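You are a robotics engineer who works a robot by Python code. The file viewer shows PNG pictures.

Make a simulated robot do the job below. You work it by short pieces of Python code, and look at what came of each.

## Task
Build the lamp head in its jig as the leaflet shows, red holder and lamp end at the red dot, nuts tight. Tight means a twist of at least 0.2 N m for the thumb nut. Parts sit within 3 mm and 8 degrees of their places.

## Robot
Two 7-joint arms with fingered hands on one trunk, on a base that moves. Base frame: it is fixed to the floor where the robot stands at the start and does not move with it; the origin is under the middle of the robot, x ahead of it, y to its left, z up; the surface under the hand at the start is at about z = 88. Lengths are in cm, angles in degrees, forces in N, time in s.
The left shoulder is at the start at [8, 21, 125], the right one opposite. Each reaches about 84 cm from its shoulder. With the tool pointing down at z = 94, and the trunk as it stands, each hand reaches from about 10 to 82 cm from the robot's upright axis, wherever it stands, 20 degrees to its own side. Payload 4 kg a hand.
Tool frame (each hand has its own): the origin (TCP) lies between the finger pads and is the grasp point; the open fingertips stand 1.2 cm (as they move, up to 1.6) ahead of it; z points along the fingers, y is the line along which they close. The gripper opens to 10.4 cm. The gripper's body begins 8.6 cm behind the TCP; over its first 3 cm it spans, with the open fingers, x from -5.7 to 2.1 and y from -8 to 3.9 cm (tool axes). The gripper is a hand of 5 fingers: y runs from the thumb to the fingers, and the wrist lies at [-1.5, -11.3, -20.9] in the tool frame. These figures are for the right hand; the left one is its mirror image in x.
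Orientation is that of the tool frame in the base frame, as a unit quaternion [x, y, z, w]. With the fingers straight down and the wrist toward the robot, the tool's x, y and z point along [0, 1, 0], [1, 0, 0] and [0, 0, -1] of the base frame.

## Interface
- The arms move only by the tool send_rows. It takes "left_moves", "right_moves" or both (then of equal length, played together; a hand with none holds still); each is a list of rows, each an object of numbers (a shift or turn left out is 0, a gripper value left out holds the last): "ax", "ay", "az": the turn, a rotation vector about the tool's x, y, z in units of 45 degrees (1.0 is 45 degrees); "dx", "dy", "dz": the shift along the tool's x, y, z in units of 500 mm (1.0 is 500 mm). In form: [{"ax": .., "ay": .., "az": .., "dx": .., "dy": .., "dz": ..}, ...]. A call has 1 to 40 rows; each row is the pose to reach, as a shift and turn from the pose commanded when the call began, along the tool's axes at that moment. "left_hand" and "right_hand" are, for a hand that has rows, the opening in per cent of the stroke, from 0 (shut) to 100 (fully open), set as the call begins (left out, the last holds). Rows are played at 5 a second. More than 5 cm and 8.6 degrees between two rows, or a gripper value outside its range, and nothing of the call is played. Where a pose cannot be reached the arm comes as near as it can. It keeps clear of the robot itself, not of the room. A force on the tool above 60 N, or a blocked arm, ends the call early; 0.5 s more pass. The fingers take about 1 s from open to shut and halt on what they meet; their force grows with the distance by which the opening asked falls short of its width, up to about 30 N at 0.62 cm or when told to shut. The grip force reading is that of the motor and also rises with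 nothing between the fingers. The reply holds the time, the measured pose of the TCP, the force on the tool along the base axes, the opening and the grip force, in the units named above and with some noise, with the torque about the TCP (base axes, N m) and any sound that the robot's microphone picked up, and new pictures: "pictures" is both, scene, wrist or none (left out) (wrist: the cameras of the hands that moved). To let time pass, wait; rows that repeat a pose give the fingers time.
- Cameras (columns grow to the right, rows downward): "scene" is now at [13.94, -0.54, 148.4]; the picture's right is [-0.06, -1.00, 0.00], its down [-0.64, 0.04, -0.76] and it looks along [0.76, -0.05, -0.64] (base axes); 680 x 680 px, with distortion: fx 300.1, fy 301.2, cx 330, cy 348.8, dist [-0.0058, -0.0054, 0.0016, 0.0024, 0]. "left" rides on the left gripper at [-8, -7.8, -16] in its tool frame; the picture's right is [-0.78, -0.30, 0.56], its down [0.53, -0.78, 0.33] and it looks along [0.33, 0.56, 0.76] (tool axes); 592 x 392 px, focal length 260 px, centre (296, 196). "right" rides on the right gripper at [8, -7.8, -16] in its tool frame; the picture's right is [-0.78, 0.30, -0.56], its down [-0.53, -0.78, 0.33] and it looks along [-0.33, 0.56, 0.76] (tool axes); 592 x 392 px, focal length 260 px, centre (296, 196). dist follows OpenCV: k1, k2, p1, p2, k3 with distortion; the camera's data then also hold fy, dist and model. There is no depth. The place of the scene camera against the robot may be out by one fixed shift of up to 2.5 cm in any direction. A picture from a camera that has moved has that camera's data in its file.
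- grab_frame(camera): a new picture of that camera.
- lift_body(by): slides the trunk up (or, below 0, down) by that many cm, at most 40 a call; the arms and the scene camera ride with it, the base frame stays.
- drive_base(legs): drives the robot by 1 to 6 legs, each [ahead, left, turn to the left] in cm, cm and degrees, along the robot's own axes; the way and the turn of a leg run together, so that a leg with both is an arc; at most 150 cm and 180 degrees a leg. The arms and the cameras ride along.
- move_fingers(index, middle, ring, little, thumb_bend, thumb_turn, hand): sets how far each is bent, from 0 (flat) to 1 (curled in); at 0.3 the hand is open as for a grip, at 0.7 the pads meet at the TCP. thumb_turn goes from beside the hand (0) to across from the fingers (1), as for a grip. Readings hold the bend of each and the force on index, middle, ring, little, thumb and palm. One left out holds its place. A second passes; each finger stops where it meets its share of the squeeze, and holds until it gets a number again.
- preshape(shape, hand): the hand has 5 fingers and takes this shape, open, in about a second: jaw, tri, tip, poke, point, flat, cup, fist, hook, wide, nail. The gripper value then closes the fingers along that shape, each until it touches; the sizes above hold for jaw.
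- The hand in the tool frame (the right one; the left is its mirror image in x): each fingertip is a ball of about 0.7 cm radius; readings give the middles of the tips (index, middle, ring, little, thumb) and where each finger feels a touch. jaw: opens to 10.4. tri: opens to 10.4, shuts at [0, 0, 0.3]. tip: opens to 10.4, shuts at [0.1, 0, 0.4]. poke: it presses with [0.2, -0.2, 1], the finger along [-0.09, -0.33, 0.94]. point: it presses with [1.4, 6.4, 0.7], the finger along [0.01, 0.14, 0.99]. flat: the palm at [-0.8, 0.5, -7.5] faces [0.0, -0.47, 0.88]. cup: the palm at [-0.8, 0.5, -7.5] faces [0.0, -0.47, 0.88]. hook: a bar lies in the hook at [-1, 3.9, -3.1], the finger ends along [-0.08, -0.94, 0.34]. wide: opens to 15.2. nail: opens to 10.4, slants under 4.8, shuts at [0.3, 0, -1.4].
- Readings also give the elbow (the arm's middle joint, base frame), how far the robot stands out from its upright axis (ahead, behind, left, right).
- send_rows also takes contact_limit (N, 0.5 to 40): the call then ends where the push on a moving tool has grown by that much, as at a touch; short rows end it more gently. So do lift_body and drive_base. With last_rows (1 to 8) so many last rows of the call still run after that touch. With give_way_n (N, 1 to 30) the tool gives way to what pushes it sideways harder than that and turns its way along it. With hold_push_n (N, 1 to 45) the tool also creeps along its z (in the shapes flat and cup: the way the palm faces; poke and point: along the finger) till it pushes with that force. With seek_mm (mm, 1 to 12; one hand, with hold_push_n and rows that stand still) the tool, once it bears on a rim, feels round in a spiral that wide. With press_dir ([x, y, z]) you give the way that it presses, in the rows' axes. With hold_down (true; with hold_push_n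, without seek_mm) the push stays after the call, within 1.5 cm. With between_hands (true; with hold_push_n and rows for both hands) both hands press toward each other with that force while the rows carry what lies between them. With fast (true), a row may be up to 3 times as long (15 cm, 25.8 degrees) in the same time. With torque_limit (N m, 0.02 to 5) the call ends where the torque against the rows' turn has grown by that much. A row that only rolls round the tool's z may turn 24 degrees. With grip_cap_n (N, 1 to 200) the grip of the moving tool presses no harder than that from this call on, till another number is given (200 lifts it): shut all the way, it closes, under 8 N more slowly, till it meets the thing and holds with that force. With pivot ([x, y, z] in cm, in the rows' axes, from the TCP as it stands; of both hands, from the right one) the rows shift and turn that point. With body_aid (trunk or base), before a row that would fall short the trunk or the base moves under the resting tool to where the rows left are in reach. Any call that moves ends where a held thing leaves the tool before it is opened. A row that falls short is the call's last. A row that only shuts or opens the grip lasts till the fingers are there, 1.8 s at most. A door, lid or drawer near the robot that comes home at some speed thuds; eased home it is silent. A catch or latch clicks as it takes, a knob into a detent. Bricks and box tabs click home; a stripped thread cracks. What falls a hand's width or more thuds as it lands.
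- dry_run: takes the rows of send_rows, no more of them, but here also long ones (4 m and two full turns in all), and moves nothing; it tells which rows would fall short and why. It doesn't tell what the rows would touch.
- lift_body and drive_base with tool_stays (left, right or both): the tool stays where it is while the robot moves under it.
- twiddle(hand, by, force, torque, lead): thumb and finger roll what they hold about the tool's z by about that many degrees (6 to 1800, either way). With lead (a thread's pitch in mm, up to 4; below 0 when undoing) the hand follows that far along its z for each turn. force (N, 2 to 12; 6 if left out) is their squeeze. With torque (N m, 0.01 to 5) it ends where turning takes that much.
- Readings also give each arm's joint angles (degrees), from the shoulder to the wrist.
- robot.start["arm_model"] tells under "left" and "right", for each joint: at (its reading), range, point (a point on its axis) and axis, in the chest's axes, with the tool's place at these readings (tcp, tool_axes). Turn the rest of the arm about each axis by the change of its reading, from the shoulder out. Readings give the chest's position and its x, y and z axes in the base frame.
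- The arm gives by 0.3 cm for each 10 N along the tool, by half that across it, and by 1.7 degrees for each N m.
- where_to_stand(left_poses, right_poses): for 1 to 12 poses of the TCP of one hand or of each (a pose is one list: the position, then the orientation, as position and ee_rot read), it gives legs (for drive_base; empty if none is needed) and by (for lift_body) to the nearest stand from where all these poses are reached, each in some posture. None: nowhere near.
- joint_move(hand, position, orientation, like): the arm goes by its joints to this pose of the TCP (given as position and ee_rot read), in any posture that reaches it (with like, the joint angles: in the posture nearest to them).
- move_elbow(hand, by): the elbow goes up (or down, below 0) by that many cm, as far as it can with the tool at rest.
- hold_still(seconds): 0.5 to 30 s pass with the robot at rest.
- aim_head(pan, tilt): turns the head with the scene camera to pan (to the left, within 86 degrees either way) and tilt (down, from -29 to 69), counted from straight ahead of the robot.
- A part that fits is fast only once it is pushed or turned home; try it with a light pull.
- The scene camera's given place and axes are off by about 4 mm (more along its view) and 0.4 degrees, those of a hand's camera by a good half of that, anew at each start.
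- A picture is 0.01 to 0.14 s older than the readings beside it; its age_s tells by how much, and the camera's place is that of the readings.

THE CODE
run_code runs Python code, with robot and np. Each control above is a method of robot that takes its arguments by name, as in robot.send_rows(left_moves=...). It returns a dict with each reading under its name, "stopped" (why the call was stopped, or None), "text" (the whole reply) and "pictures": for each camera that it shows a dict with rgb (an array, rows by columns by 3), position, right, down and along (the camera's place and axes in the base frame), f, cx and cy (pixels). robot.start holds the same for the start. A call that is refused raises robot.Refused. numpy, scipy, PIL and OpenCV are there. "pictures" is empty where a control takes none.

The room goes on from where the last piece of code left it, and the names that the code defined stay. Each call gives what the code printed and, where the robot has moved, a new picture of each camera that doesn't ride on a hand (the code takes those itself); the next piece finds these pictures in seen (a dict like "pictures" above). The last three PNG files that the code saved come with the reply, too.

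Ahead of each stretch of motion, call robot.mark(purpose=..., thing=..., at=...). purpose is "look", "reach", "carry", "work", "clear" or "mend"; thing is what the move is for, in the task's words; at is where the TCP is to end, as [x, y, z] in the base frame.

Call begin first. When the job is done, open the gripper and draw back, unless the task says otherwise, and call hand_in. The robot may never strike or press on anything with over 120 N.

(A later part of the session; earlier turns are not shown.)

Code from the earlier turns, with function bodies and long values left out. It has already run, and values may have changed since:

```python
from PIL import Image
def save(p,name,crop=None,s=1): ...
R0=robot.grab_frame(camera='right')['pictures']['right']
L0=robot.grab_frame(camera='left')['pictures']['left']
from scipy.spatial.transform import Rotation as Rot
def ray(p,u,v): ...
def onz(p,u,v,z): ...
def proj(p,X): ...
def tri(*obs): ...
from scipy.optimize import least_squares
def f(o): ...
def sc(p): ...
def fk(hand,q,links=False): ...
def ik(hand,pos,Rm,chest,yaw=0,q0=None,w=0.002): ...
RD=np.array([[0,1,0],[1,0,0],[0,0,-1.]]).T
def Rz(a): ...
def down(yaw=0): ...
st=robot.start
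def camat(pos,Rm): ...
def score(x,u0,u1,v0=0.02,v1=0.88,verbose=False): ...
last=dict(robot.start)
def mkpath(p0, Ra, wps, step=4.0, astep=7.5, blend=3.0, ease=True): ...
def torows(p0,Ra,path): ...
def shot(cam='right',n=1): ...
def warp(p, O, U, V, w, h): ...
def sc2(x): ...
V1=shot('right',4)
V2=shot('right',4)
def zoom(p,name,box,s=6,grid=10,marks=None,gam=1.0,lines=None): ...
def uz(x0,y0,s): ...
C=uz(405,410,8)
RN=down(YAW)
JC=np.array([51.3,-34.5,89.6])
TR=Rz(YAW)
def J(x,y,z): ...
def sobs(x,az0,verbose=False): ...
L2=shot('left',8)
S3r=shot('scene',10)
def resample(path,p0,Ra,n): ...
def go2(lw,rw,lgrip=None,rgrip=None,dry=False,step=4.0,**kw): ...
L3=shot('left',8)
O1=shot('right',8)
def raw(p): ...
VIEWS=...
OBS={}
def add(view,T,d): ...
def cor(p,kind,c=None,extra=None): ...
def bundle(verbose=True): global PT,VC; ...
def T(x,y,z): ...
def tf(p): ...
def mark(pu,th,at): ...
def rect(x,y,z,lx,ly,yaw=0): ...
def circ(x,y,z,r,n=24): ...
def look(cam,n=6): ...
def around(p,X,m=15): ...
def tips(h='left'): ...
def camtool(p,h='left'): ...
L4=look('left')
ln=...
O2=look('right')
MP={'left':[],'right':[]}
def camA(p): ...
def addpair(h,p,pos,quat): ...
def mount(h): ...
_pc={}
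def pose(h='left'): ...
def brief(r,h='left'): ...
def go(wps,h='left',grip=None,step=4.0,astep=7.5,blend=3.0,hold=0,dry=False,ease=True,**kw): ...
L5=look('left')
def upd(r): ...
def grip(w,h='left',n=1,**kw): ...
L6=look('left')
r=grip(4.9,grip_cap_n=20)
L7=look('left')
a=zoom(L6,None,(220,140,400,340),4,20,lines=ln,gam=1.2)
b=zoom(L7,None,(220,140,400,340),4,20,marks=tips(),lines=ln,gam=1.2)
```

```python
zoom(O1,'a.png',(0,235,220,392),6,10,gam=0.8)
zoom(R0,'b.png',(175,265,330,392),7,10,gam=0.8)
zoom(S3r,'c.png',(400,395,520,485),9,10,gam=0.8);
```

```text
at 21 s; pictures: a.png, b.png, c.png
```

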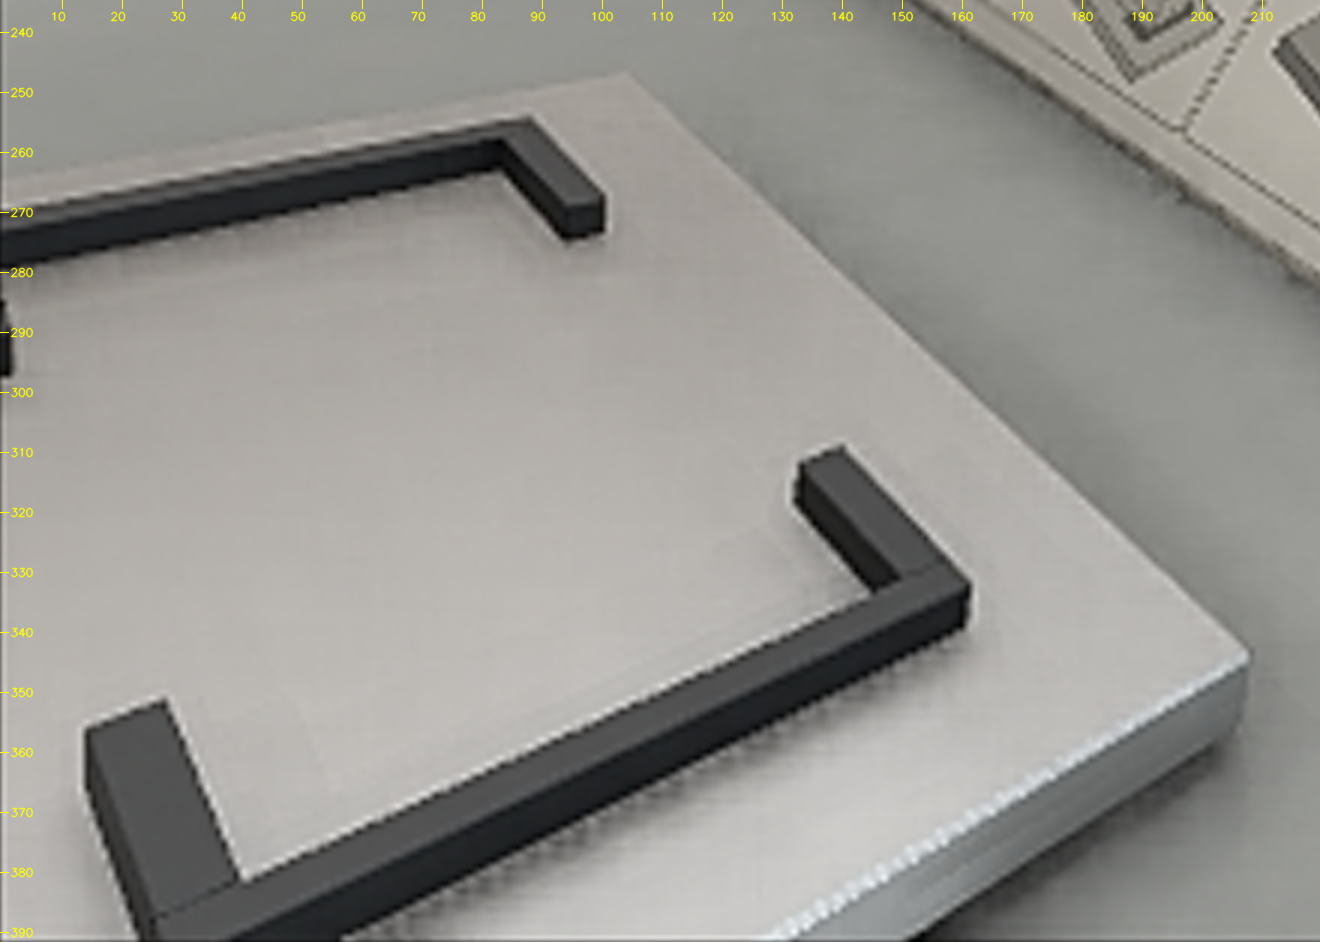

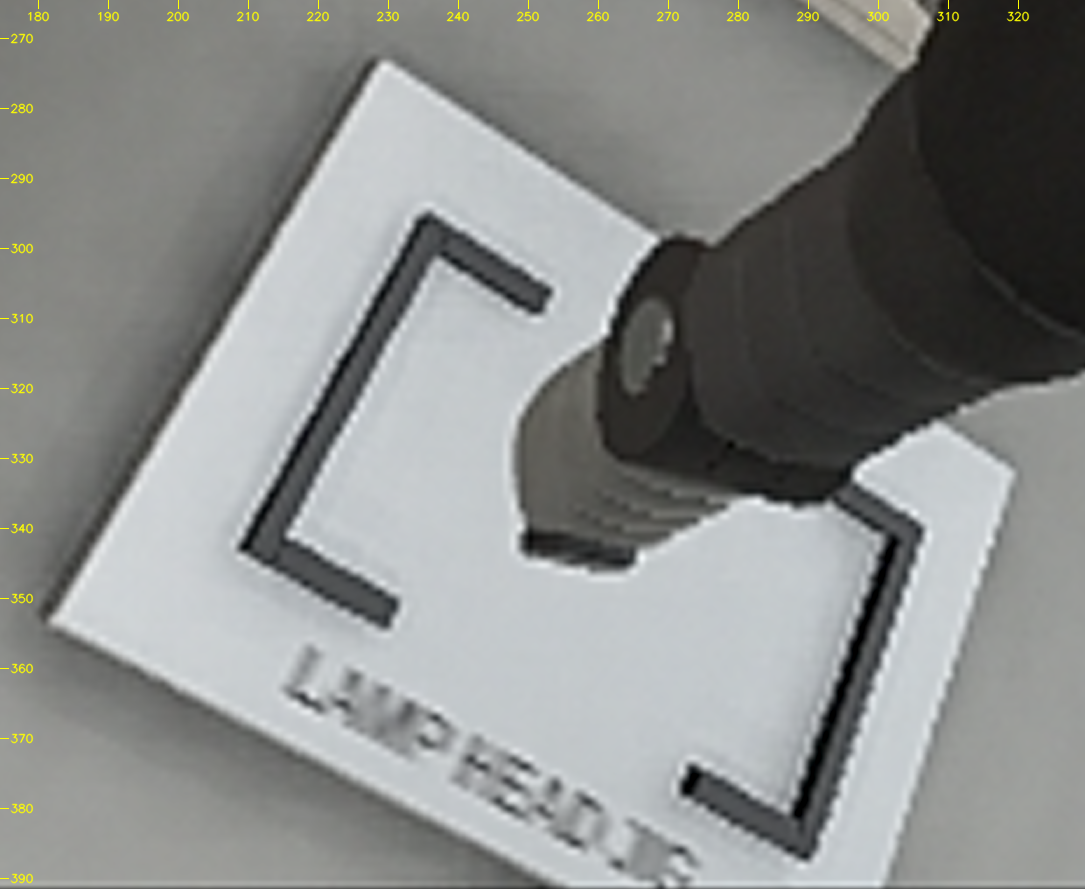

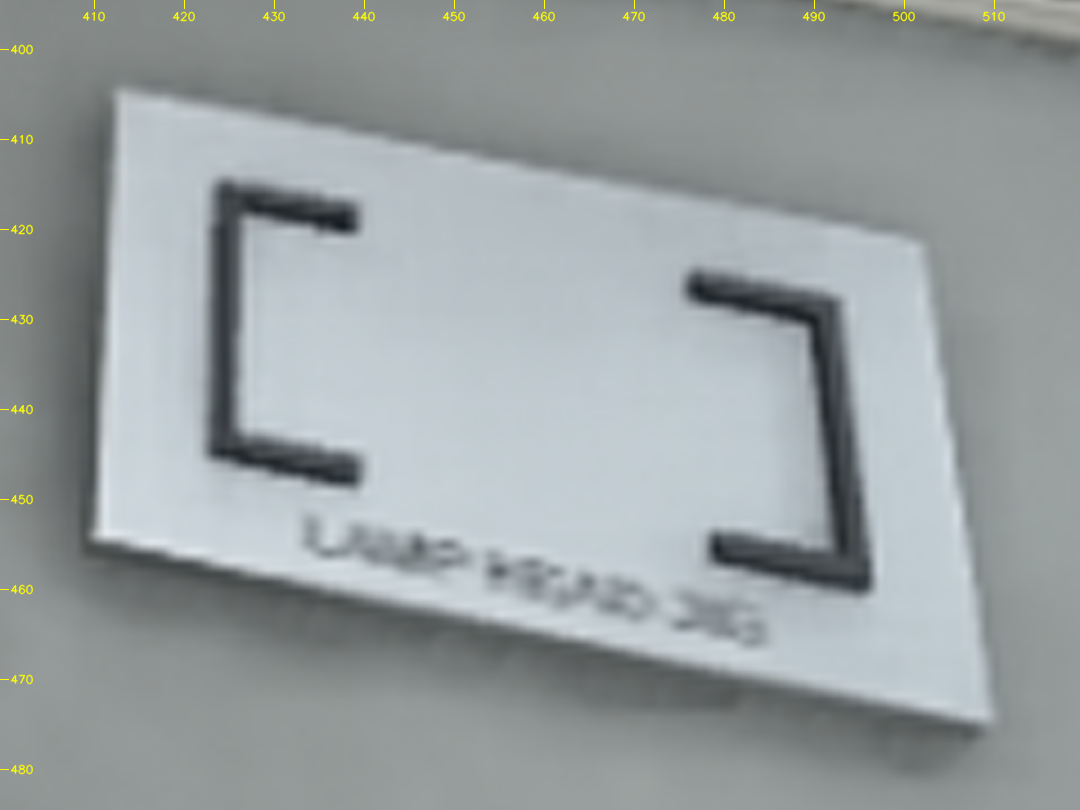

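```python
add('O1',uz(0,235,6),{'j BL':(627,72),'j BR':(1251,655),'k BLo':(530,116),'k BLi':(503,138),'k BLe':(605,196),'k BLei':(566,207),'k BRo':(972,586),'k BRi':(902,577),'k BRe':(843,444),'k BRei':(798,463),'k FRi':(241,879),'k FRei':(166,698),'k FRe':(85,730)})
add('R0',uz(175,265,7),{'j BL':(383,57),'j BR':(1016,472),'j FL':(48,620),'k BLo':(429,210),'k BLi':(437,257),'k BLe':(554,290),'k BLei':(541,316),'k BRo':(924,529),'k BRi':(897,540),'k FRi':(803,820),'k FRo':(811,861),'k FRei':(702,766),'k FRe':(690,799),'k FLo':(246,549),'k FLi':(286,538),'k FLei':(401,600),'k FLe':(388,631)})
add('S3',uz(400,395,9),{'j BL':(116,88),'j BR':(924,241),'j FL':(93,538),'j FR':(995,722),'k BLo':(217,180),'k BRo':(839,296),'k FRo':(872,585),'k FLo':(206,452),'k BLe':(358,205),'k BRe':(690,269),'k FLe':(361,481),'k FRe':(711,555)})
add('S2',C,{'j BL':(100,83),'j BR':(764,111),'j FL':(175,450),'j FR':(932,481)})
VIEWS['O2']=(O2['raw'],'right')
add('O2',uz(0,60,7),{'hous FR':(792,641),'hous BR':(974,624),'hous FL':(637,549),'post1 tip':(563,423),'post2 tip':(660,455),'cap':(158,836),'pl h2':(660,920),'pl FL':(408,821),'pl BL':(606,820),'pl BR':(771,925)})
add('R0',uz(0,0,2),{'pl h1':(92,183),'pl h2':(243,292),'hous h2':(176,16)})
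bundle()
for k in PT:
    if k[:2] in('j ','k ','po','ba','pl','ho'):print(k,tf(PT[k]))
```

```text
left [-0.    0.23  0.28  0.01  0.07  0.11] [0.08 0.08 0.11 0.11 0.16 0.11]
right [ 0.04  0.05  0.08 -0.05  0.23  0.12] [0.13 0.09 0.11 0.15 0.14 0.11]
scene [ 0.09 -0.04 -0.06  0.22 -0.7   1.66] [0.19 0.13 0.12 0.33 0.29 0.31]
S2 46 rms 0.23 [] [ 0.    0.    0.   -0.11  0.06  0.  ]
S3 12 rms 0.25 [] [-0.   -0.   -0.    0.12 -0.08  0.03]
L1 46 rms 0.36 [('hous FR', 0.9), ('hs2', 1.0)] [ 0.02  0.03 -0.02  0.01 -0.02 -0.01]
L2 32 rms 0.31 [] [-0.05 -0.01  0.02 -0.01  0.01 -0.  ]
L3 21 rms 0.19 [] [ 0.01 -0.01  0.   -0.    0.    0.01]
R0 18 rms 0.29 [] [-0.01 -0.01 -0.01 -0.01  0.01 -0.  ]
O1 12 rms 0.12 [] [ 0. -0. -0.  0. -0. -0.]
O2 10 rms 1.34 [('hous FR', 3.9), ('cap', 1.5)] [ 0.01  0.01  0.01  0.   -0.    0.  ]
post2 tip [21.82 66.82 99.97]
post2 foot [21.75 66.8  90.38]
base FL [18.79 79.07 90.28]
base FR [18.88 65.43 90.26]
base BR [24.8  65.48 90.02]
hous h1 [21.75 58.3  97.09]
hous h2 [21.84 47.35 97.  ]
hous FL [18.91 59.57 97.  ]
hous FR [19.03 46.07 96.79]
hous BR [24.64 46.05 97.06]
hous FLb [18.86 59.52 88.79]
pl h1 [11.87 44.82 89.85]
pl h2 [11.91 33.83 89.76]
base BL [24.65 79.14 90.25]
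post1 foot [21.8  77.86 90.26]
post1 tip [ 21.68  77.65 100.05]
hous BL [24.59 59.64 97.07]
pl FL [ 9.45 45.52 89.62]
pl BL [14.16 45.58 89.74]
pl BR [14.21 33.07 89.75]
j BL [ 5.4   9.87 89.52]
j BR [  5.43 -10.07  89.48]
k BLo [ 3.06  7.39 90.17]
k BLi [ 2.45  6.71 90.19]
k BLe [ 3.03  3.94 90.23]
k BLei [ 2.48  3.92 90.19]
k BRo [ 3.06 -7.53 90.16]
k BRi [ 2.52 -6.89 90.17]
k BRe [ 3.11 -4.05 90.15]
k FRi [-3.4  -6.94 90.16]
k FRei [-3.41 -4.09 90.14]
k FRe [-3.97 -4.08 90.11]
j FL [-6.43  9.84 89.43]
k FRo [-3.95 -7.54 90.1 ]
k FLo [-3.98  7.31 89.99]
k FLe [-4.03  3.9  90.21]
j FR [ -6.02 -10.46  88.85]
at 21 s; pictures: none, as the robot has not moved
```

```python
del OBS['hous FR']['O2'],OBS['cap']['O2']
JX,JY=-0.46,-0.08
mark('carry','base plate with posts',T(JX-0.1,JY-1.55,90.6))
wp=[(T(21.5,70.6,95),RN),(T(14,66,101.5),RN),(T(3,35,101.5),RN),(T(JX-0.1,JY-1.55,99),RN),(T(JX-0.1,JY-1.55,92.6),RN)]
go(wp,dry=True)
r=go(wp,blend=5,hold=1);print(last['left_joint angles'],last['left_elbow'],last.get('left_touch'))
L8=look('left');O3=look('right')
jig=[rect(JX,JY,90.15,5.9,13.7),rect(JX,JY,90.15,7.05,14.9)]
zoom(L8,'a.png',(200,120,440,370),5,20,lines=jig,gam=1.0);zoom(O3,'b.png',(0,100,240,392),4.5,20,marks=tips(),lines=jig,gam=0.8);
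```

```text
24 every row is in reach
left fingertips at the last pose, as now bent (base frame): [[54.3, -37.1, 92.3], [54.5, -35.4, 92.3], [54.7, -33.7, 92.7], [54.6, -32.2, 93.9], [47.6, -35.9, 92.4]]
t 27.2 stop None | tf [-0.18 -1.66 92.65] rv [-0.16 -0.17 -0.03] F [-1.8, -1.2, -1.0] T [-0.01, 0.02, 0.04] w 5.12 gf 11.7 ff [6.4, 2.7, 1.3, 0.0, 11.9, 0.0]
[-27.1, 51.1, -59.9, 63.8, 5.4, -89.4, 82.9] [41.03, -3.31, 110.06] [[-0.71, 2.99, 0.35], [1.07, 2.91, 0.47], [2.76, 2.8, 0.32], None, [-0.15, -2.95, 0.34]]
at 27 s; pictures: scene, a.png, b.png
```

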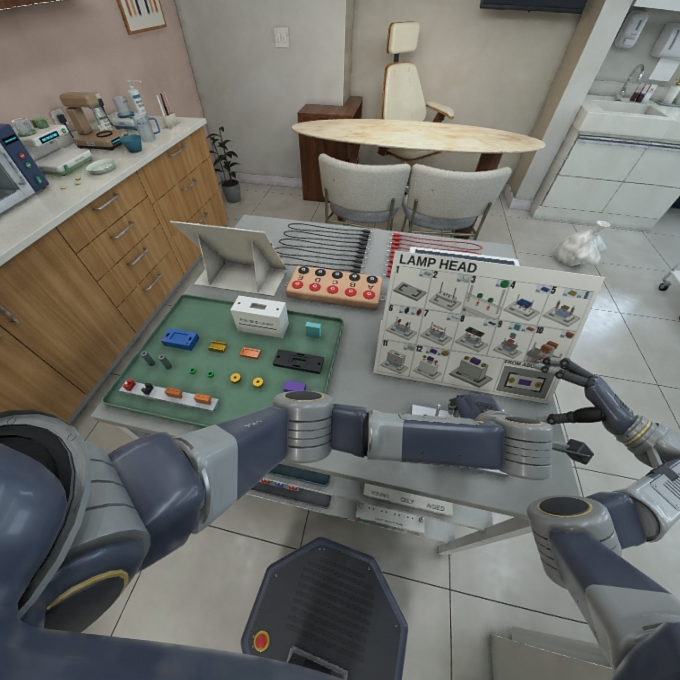

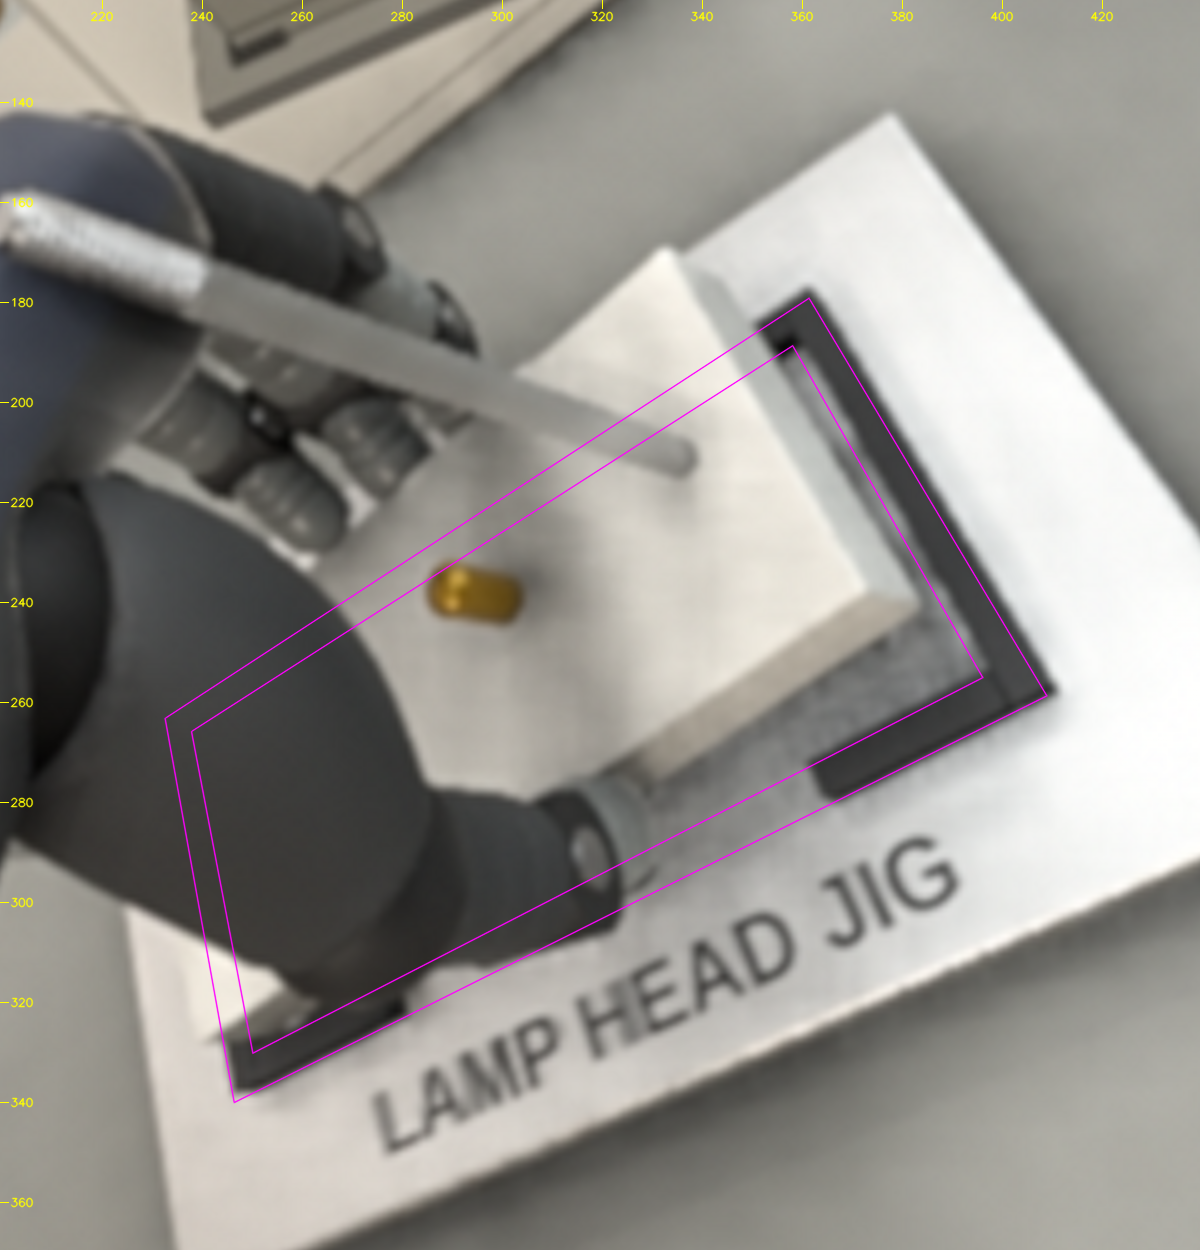

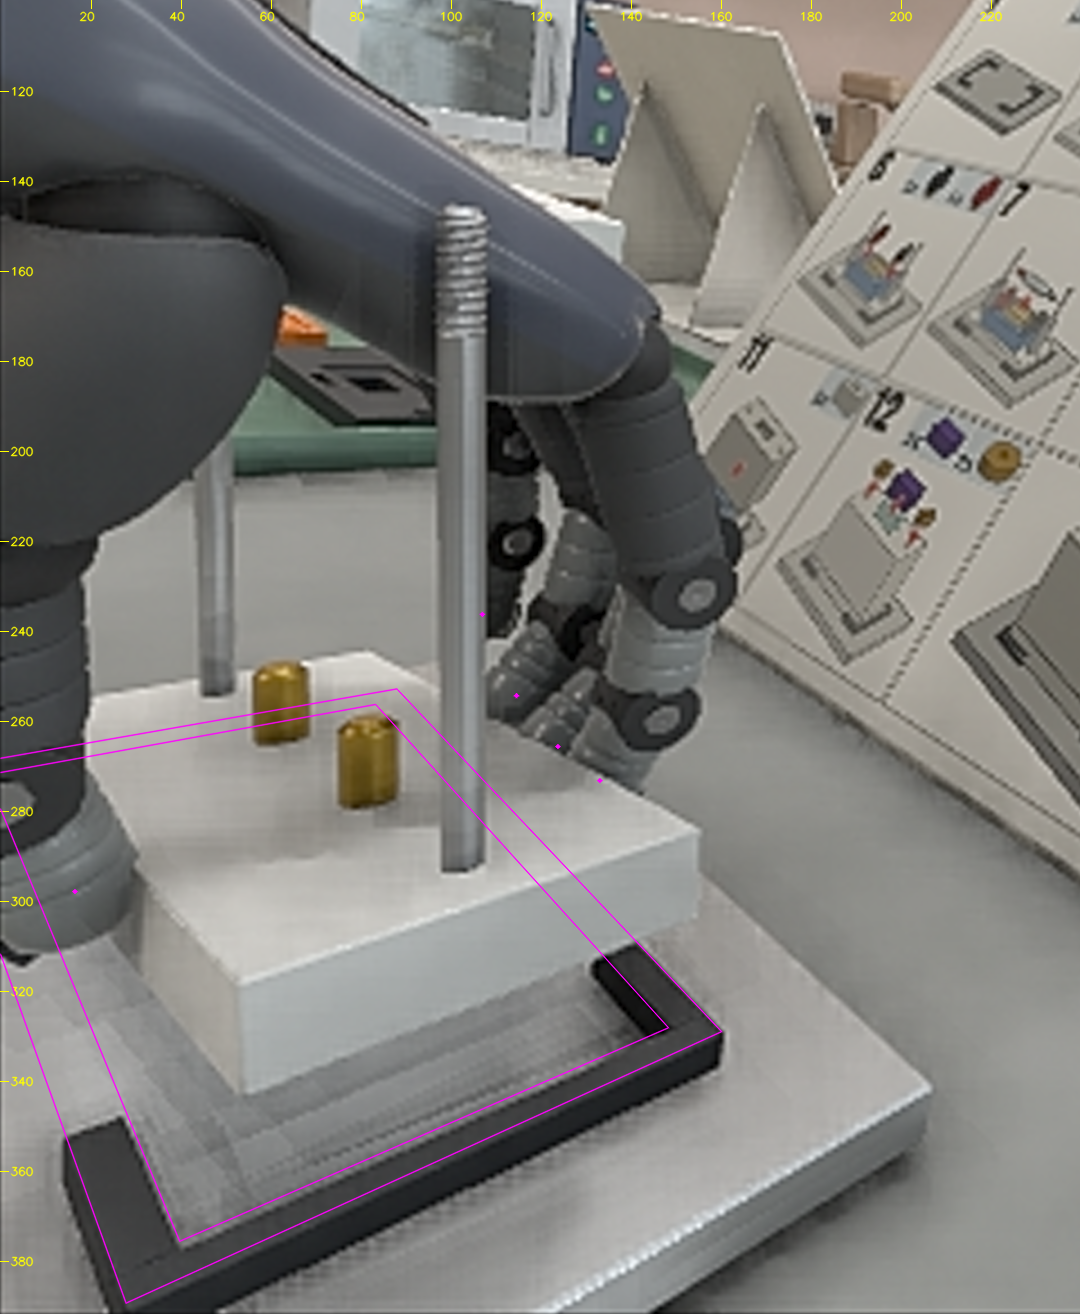

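```python
VIEWS['L8']=(L8['raw'],'left');VIEWS['O3']=(O3['raw'],'right')
a=uz(200,120,5);b=uz(0,100,4.5)
add('L8',a,{'j BR':(891,112),'k BRo':(808,288),'k FRi':(985,672),'k FRei':(806,763),'k FRe':(831,801),'k FRo':(1052,690),'k FLo':(234,1088)})
add('O3',b,{'j BR':(933,1086),'k BRo':(724,1034),'k FRi':(176,1250),'k FRei':(122,1115),'k FRe':(62,1139),'k BRei':(592,960)})
add('L8',a,{'h FR':(868,591),'h BR':(667,245),'h FRb':(919,607),'h post':(678,458),'h tip':(22,222),'h pin':(453,589),'h BRb':(721,275)})
add('O3',b,{'h FR':(241,982),'h BR':(699,829),'h FRb':(246,1094),'h post':(463,866),'h tip':(461,211),'h pin':(368,723),'h BRb':(697,917)})
bundle()
for k in PT:
    if k[:2] in('j ','k ','h '):print(k,tf(PT[k]))
def fit(obs,x0,free=(0,1,2,3,4,5),verbose=True,prior=None):
    # obs: (cam, model point, (u,v)); pose x = table-frame xyz + rotvec(deg)
    x0=np.array(x0,float);free=list(free)
    def full(z):x=x0.copy();x[free]=z;return x
    def f(z):
        x=full(z);r=[proj(c,place(x,m))[0]-uv for c,m,uv in obs]
        if prior is not None:r.append((x-x0)/np.array(prior)*0.3)
        return np.concatenate(r)
    s=least_squares(f,x0[free]);x=full(s.x)
    if verbose:print('fit',x,'res',np.linalg.norm(s.fun[:2*len(obs)].reshape(-1,2),axis=1),'sd',0.3*np.sqrt(np.diag(np.linalg.pinv(s.jac.T@s.jac))))
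    return x
def place(x,m):
    m=np.array(m,float);q=m@Rot.from_rotvec(np.radians(x[3:])).as_matrix().T+x[:3]
    return q@TR.T+np.r_[JC[:2],0]
cl,co=VC['L8'],VC['O3']
xb=fit([(cl,[-2.9,-6.8,0],a(868,591)),(cl,[2.9,-6.8,0],a(667,245)),(cl,[0,-5.5,0],a(678,458)),(cl,[0,-5.5,9.7],a(22,222)),
 (co,[-2.9,-6.8,0],b(241,982)),(co,[2.9,-6.8,0],b(699,829)),(co,[0,-5.5,0],b(463,866)),(co,[0,-5.5,9.7],b(461,211)),(co,[0,5.5,0],b(217,692)),(co,[2.9,6.8,0],b(370,651))],[0,0,92.5,0,0,0])
```

```text
left [-0.08  0.25  0.24  0.03  0.15  0.19] [0.07 0.08 0.06 0.08 0.16 0.08]
right [ 0.02  0.02 -0.07 -0.04  0.19  0.09] [0.08 0.06 0.07 0.15 0.1  0.08]
scene [ 0.03 -0.   -0.18  0.2  -0.6   1.7 ] [0.19 0.11 0.08 0.32 0.28 0.29]
S2 46 rms 0.23 [] [-0.    0.   -0.   -0.1   0.07  0.01]
S3 12 rms 0.37 [('k FRe', 0.9)] [ 0.   -0.    0.    0.11 -0.09  0.02]
L1 46 rms 0.33 [('hs2', 1.0)] [ 0.05  0.03 -0.03  0.01 -0.03 -0.01]
L2 32 rms 0.29 [] [-0.02 -0.02  0.02 -0.01  0.01  0.  ]
L3 21 rms 0.19 [] [ 0.   -0.01  0.   -0.    0.01  0.01]
R0 18 rms 0.38 [('k FLo', 0.9)] [-0.02 -0.02  0.   -0.01  0.01 -0.  ]
O1 13 rms 0.38 [('j BR', 1.0)] [-0.01 -0.01 -0.01  0.02  0.01 -0.02]
O2 8 rms 0.29 [] [ 0.    0.01  0.01  0.   -0.    0.  ]
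L8 14 rms 0.53 [('k FRe', 0.9), ('h post', 0.9), ('h BRb', 1.1)] [-0.01  0.    0.01  0.    0.    0.  ]
O3 13 rms 0.32 [] [ 0.05  0.03  0.   -0.01 -0.02  0.02]
j BL [ 5.38  9.85 89.47]
j BR [  5.5  -10.13  89.45]
k BLo [ 3.04  7.36 90.13]
k BLi [ 2.43  6.68 90.15]
k BLe [ 3.01  3.91 90.19]
k BLei [ 2.46  3.88 90.16]
k BRo [ 3.09 -7.56 90.14]
k BRi [ 2.51 -6.94 90.16]
k BRe [ 3.1  -4.09 90.12]
k BRei [ 321.    651.11 -437.13]
k FRi [-3.42 -6.95 90.09]
k FRei [-3.43 -4.15 90.13]
k FRe [-4.   -4.19 90.13]
j FL [-6.47  9.82 89.44]
k FRo [-4.   -7.58 90.09]
k FLo [-3.91  7.34 90.07]
k FLe [-4.05  3.86 90.21]
j FR [ -6.05 -10.47  88.93]
h FR [-2.86 -6.71 93.47]
h BR [ 2.88 -6.54 93.54]
h FRb [-2.81 -6.89 91.94]
h post [ 0.01 -5.25 93.25]
h tip [ -0.17  -3.92 102.97]
h pin [-0.26 -1.86 94.18]
h BRb [ 2.93 -6.72 91.98]
fit [-0.25  0.09 92.51 -8.73 -0.35  2.29] res [0.39 0.48 1.17 0.22 0.6  0.79 0.43 0.98 0.22 0.46] sd [0.01 0.01 0.01 0.08 0.08 0.07]
at 27 s; pictures: none, as the robot has not moved
```

```python
del OBS['k BRei']
def Xw(x):
    return TR@Rot.from_rotvec(np.radians(x[3:])).as_matrix(),place(x,[0,0,0])
def retarget(xc,xt,tool=None):
    p,R_=pose('left') if tool is None else tool
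    Rc,pc=Xw(np.array(xc,float));Rt,pt=Xw(np.array(xt,float));D=Rt@Rc.T
    return (pt+D@(p-pc),D@R_)
def follow(xc,tool0):
    # pose of the held part now, had it kept its place in the hand since tool0
    p,R_=pose('left');D=R_@tool0[1].T;Rc,pc=Xw(np.array(xc,float))
    return np.r_[tf(p+D@(pc-tool0[0])),np.degrees(Rot.from_matrix(TR.T@D@Rc).as_rotvec())]
def box(x,lx,ly,z0,z1,cx=0,cy=0,col=(0,255,255)):
    c=np.array([[-1,-1],[1,-1],[1,1],[-1,1],[-1,-1]])*[lx/2,ly/2]+[cx,cy]
    L=[np.c_[c,np.full(5,z)] for z in(z0,z1)]+[np.array([[*q,z0],[*q,z1]]) for q in c[:4]]
    return [(place(x,l),col) for l in L]
def ring(x,r,z,cx=0,cy=0,col=(0,255,255)):
    t=np.linspace(0,2*np.pi,25);return [(place(x,np.c_[cx+r*np.cos(t),cy+r*np.sin(t),np.full(25,z)]),col)]
JX,JY=-0.47,-0.11
t0=pose('left')
r=go([retarget(xb,[JX,JY,92.15,0,0,0])],astep=3,hold=1,contact_limit=6);print(last.get('left_touch'))
L9=look('left');O4=look('right');xp=follow(xb,t0);print(xp)
jig=[rect(JX,JY,90.12,5.92,13.7),rect(JX,JY,90.12,7.08,14.92)]
zoom(L9,'a.png',(200,120,440,370),5,20,lines=jig+box(xp,5.8,13.6,0,-1.6),gam=1.0);zoom(O4,'b.png',(0,130,200,392),5,20,lines=jig+box(xp,5.8,13.6,0,-1.6),gam=0.8);
```

```text
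t 28.8 stop None | tf [-0.49 -1.85 92.  ] rv [ 8.47  0.42 -2.18] F [0.5, 0.5, -2.3] T [-0.02, 0.0, -0.01] w 5.14 gf 11.3 ff [6.7, 3.6, 1.6, 0.0, 11.4, 0.6]
[[-0.68, 2.96, 0.39], [1.1, 2.86, 0.35], [2.72, 2.88, 0.37], None, [-0.1, -2.87, 0.34]]
[-0.49 -0.1  92.12 -0.09  0.23  0.18]
at 29 s; pictures: scene, a.png, b.png
```

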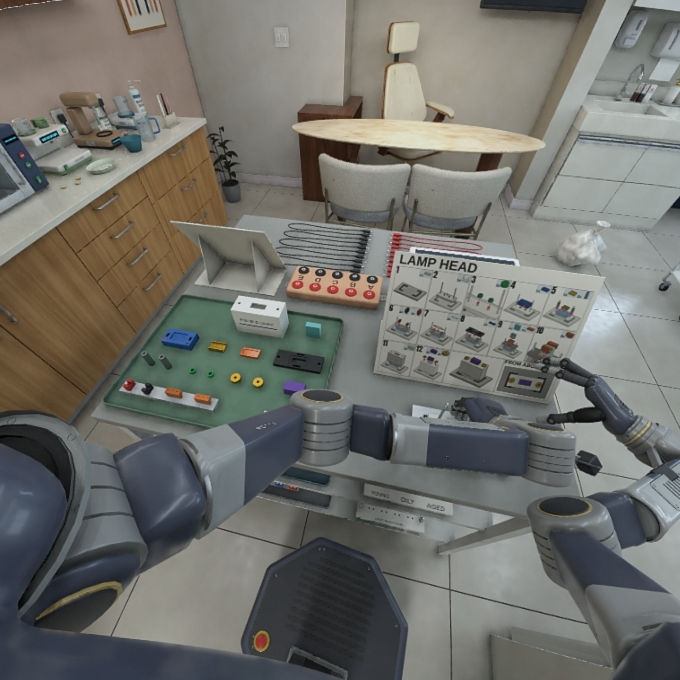

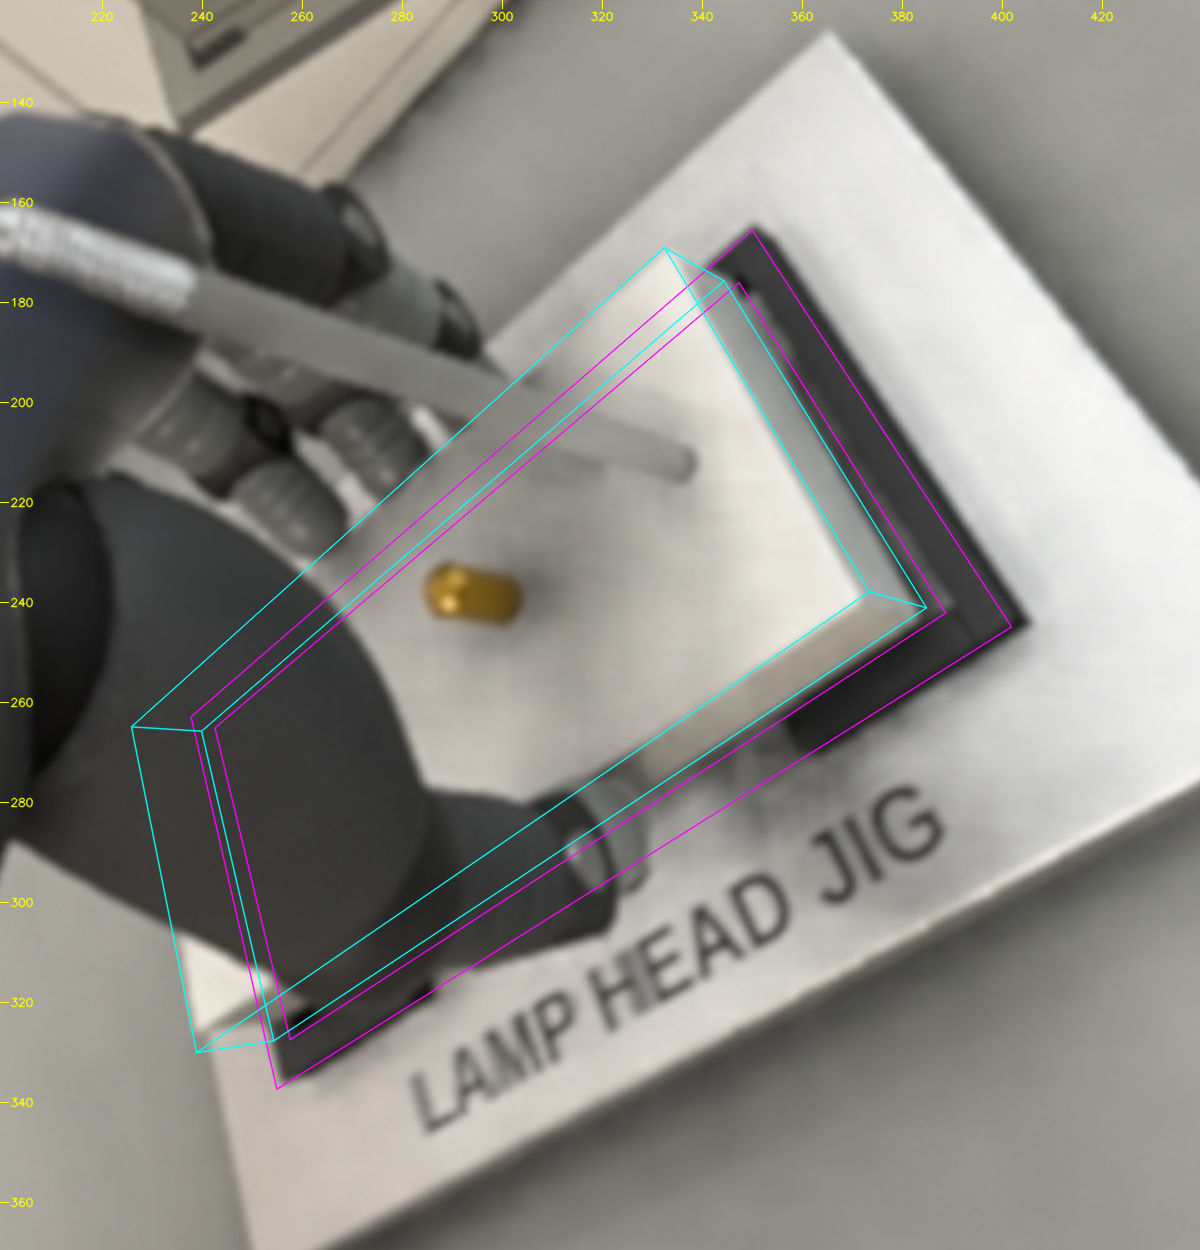

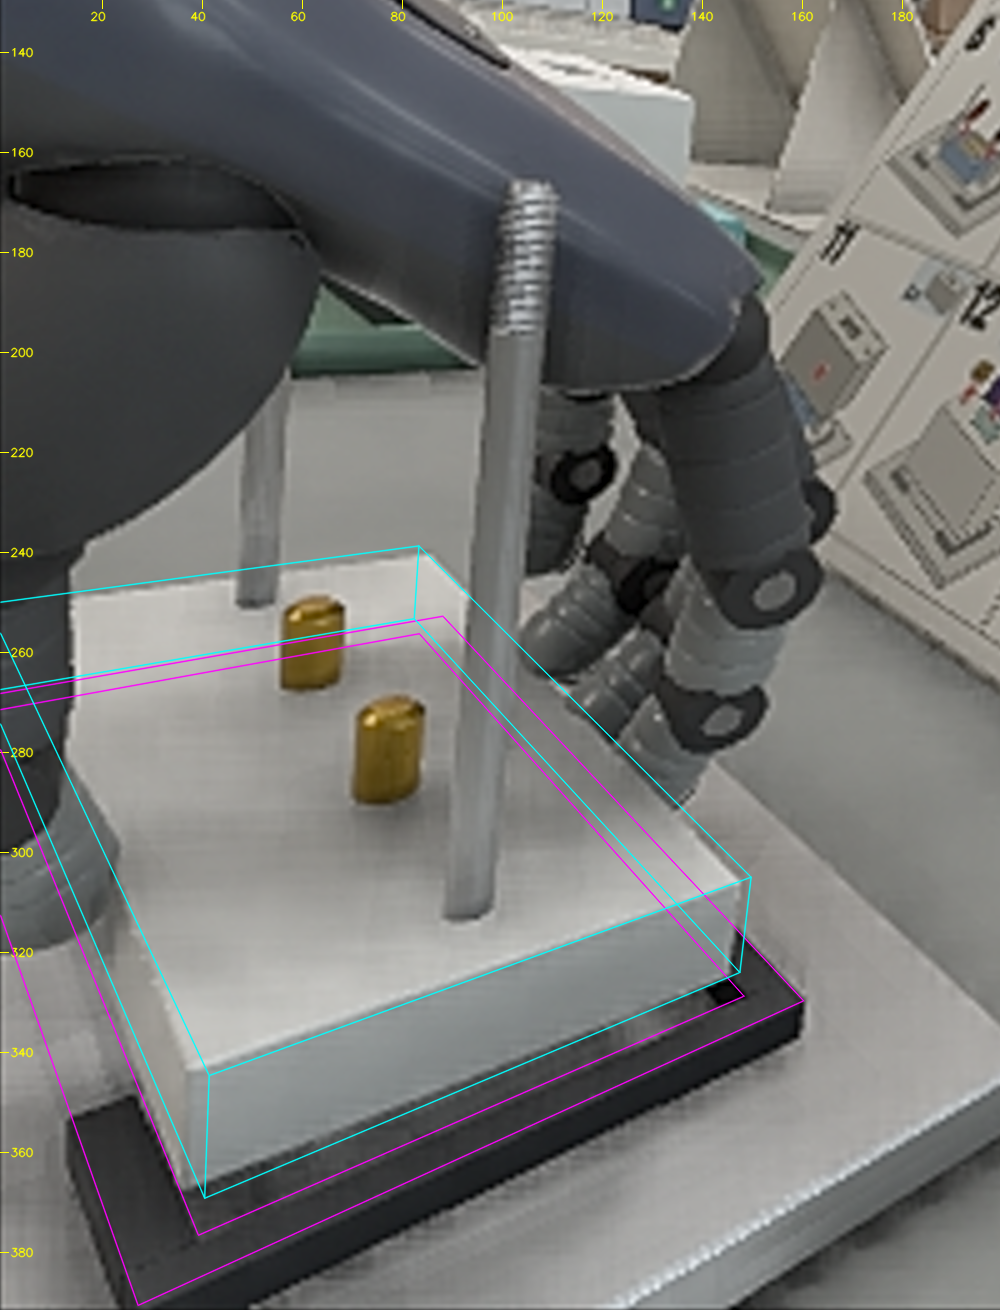

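```python
LM={}
for nx,sx in(('B',1),('F',-1)):
    for ny,sy in(('L',1),('R',-1)):
        n=nx+ny
        LM['j '+n]=T(JX+sx*5.97,JY+sy*9.99,89.46)
        LM['k '+n+'o']=T(JX+sx*3.54,JY+sy*7.46,90.13);LM['k '+n+'i']=T(JX+sx*2.95,JY+sy*6.86,90.13)
        LM['k '+n+'e']=T(JX+sx*3.54,JY+sy*4.02,90.13);LM['k '+n+'ei']=T(JX+sx*2.95,JY+sy*4.02,90.13)
        for s_ in('o','i','e','ei'):LM['k '+n+s_+'b']=LM['k '+n+s_]-[0,0,0.65]
def nudge(p,c):
    A_=camA(p);q=dict(p);A2=A_@Rot.from_rotvec(np.radians(c[:3])).as_matrix()
    q['position']=p['position']+A_@c[3:];q['right'],q['down'],q['along']=A2.T;return q
def refine(p,U,d,sig=(.15,.15,.15,.1,.1,.1)):
    X=np.array([LM[k] for k in d]);uv=np.array([U(*v) for v in d.values()])
    s=least_squares(lambda c:np.r_[((proj(nudge(p,c),X)-uv)/0.35).ravel(),c/sig],np.zeros(6),loss='soft_l1')
    q=nudge(p,s.x);print('refine',s.x,'res',np.linalg.norm(proj(q,X)-uv,axis=1));return q
a=uz(200,120,5);b=uz(0,130,5)
cl=refine(L9,a,{'j BR':(829,30),'k BRo':(756,225),'k FRi':(953,603),'k FRei':(785,720),'k FRe':(810,760),'k FRob':(1031,622),'k FLo':(284,1084)})
co=refine(O4,b,{'k BRo':(804,998),'k FRei':(135,1094),'k FRe':(68,1119),'k FRi':(195,1240),'k BRob':(800,1038)})
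xb2=fit([(cl,[-2.9,-6.8,0],a(866,593)),(cl,[2.9,-6.8,0],a(666,248)),(cl,[0,-5.5,0],a(678,463)),(cl,[-2.9,-6.8,-1.55],a(920,607)),(cl,[-2.9,6.8,0],a(197,1032)),
 (co,[-2.9,-6.8,0],b(190,1071)),(co,[2.9,-6.8,0],b(742,879)),(co,[0,-5.5,0],b(469,912)),(co,[0,-5.5,9.7],b(533,186)),(co,[0,5.5,0],b(257,602)),(co,[2.9,6.8,0],b(418,554)),(co,[-2.9,-6.8,-1.55],b(190,1189))],xp)
```

```text
refine [-0.01 -0.01  0.19 -0.1   0.06 -0.03] res [0.09 0.22 0.37 0.86 1.65 1.37 0.2 ]
refine [-0.08  0.05  0.27 -0.02  0.03  0.08] res [0.72 0.4  0.49 0.39 0.25]
fit [-0.42  0.   92.1  -0.82  1.07 -0.99] res [0.59 0.58 1.08 1.01 1.32 1.16 0.59 1.05 1.17 0.97 1.83 0.44] sd [0.01 0.01 0.01 0.09 0.09 0.06]
at 29 s; pictures: none, as the robot has not moved
```

```python
for n,l_,o_ in[('FR',(866,593),(190,1071)),('BR',(666,248),(742,879)),('FRb',(920,607),(190,1189)),('post',(678,463),(469,912)),('pin',(449,591),(391,708))]:
    X,e=tri((cl,*a(*l_)),(co,*b(*o_)));print(n,tf(X),e)
a8=uz(200,120,5);b3=uz(0,100,4.5)
cl8=refine(L8,a8,{'j BR':(891,112),'k BRo':(808,288),'k FRi':(985,672),'k FRei':(806,763),'k FRe':(831,801),'k FLo':(234,1088)})
co3=refine(O3,b3,{'j BR':(933,1086),'k BRo':(724,1034),'k FRi':(176,1250),'k FRei':(122,1115),'k FRe':(62,1139),'k BRei':(592,960)})
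for n,l_,o_ in[('FR',(868,591),(241,982)),('BR',(667,245),(699,829)),('FRb',(919,607),(246,1094)),('post',(678,458),(463,866)),('tip',(22,222),(461,211))]:
    X,e=tri((cl8,*a8(*l_)),(co3,*b3(*o_)));print(n,tf(X),e)
i1=zoom(cl,None,(335,150,415,280),9,10,lines=jig);i2=zoom(co,None,(0,262,60,392),9,10,lines=jig,gam=0.7)
Image.fromarray(np.hstack([i1,i2])).save('a.png')
```

```text
FR [-3.45 -6.78 92.25] [0.02 0.02]
BR [ 2.38 -6.8  92.11] [0.03 0.03]
FRb [-3.42 -6.77 90.69] [0.03 0.03]
post [-0.46 -5.38 92.06] [0.05 0.05]
pin [-0.48 -2.03 93.45] [0.03 0.03]
refine [-0.28  0.   -0.04  0.01  0.03  0.04] res [0.25 0.67 0.68 0.42 1.6  1.27]
refine [ 0.06 -0.05 -0.   -0.02 -0.01  0.05] res [0.14 0.64 0.36 0.36 0.37 2.95]
FR [-2.86 -6.71 93.49] [0.01 0.01]
BR [ 2.87 -6.53 93.56] [0.03 0.03]
FRb [-2.82 -6.89 91.96] [0.02 0.02]
post [ 0.02 -5.26 93.29] [0.04 0.04]
tip [ -0.14  -3.9  102.98] [0. 0.]
at 29 s; pictures: a.png
```

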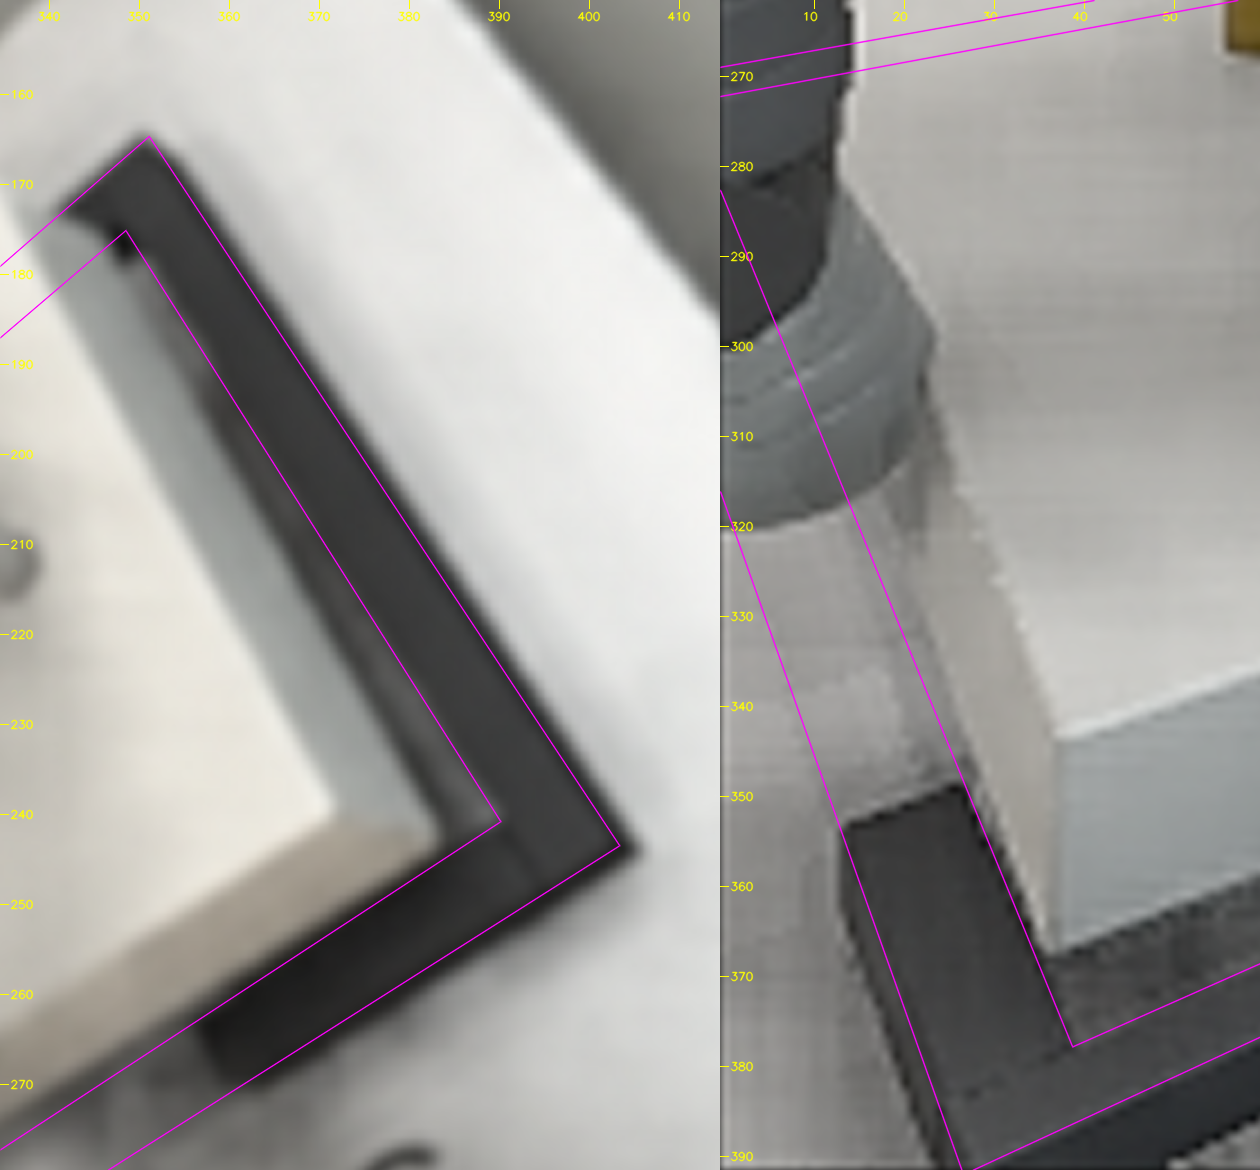

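```python
t0=pose('left')
r=go([retarget(xb2,[JX,JY,91.9,0,0,0]),retarget(xb2,[JX,JY,90.9,0,0,0])],step=0.3,astep=1,blend=0.1,contact_limit=5,ease=False);print(last.get('left_touch'))
xp=follow(xb2,t0);print(xp)
def pair(name,lbox,obox,ls=5,os_=5,lines=None,marks=None,lg=1.0,og=0.8,n=6,grid=20):
    global Lc,Oc,UA,UB
    Lc=look('left',n);Oc=look('right',n)
    return show(name,lbox,obox,ls,os_,lines,marks,lg,og,grid)
def show(name,lbox,obox,ls=5,os_=5,lines=None,marks=None,lg=1.0,og=0.8,grid=20):
    global UA,UB
    lbox=[int(round(v)) for v in lbox];obox=[int(round(v)) for v in obox]
    i1=zoom(Lc,None,lbox,ls,grid,lines=lines,marks=marks,gam=lg);i2=zoom(Oc,None,obox,os_,grid,lines=lines,marks=marks,gam=og)
    H=max(i1.shape[0],i2.shape[0]);im=np.zeros((H,i1.shape[1]+i2.shape[1],3),'uint8');im[:i1.shape[0],:i1.shape[1]]=i1;im[:i2.shape[0],i1.shape[1]:]=i2
    Image.fromarray(im).save(name);w=i1.shape[1]
    UA=uz(lbox[0],lbox[1],ls);ub=uz(obox[0],obox[1],os_);UB=lambda u,v:ub(u-w,v)
pair('a.png',(220,140,420,360),(0,170,180,392),4,4,lines=box([JX,JY,91.02,0,0,0],5.8,13.6,0,0))
```

```text
t 30.1 stop None | tf [-0.65 -1.92 90.97] rv [ 9.34 -0.75 -1.03] F [-0.5, -1.0, 1.2] T [0.01, 0.03, -0.01] w 5.14 gf 11.2 ff [6.6, 3.2, 1.8, 0.1, 11.2, 0.1]
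[[-0.62, 3.05, 0.42], [1.14, 2.83, 0.4], [2.66, 2.89, 0.33], None, [0.06, -2.89, 0.31]]
[-0.62 -0.07 91.1   0.03 -0.2   0.07]
at 30 s; pictures: scene, a.png
```

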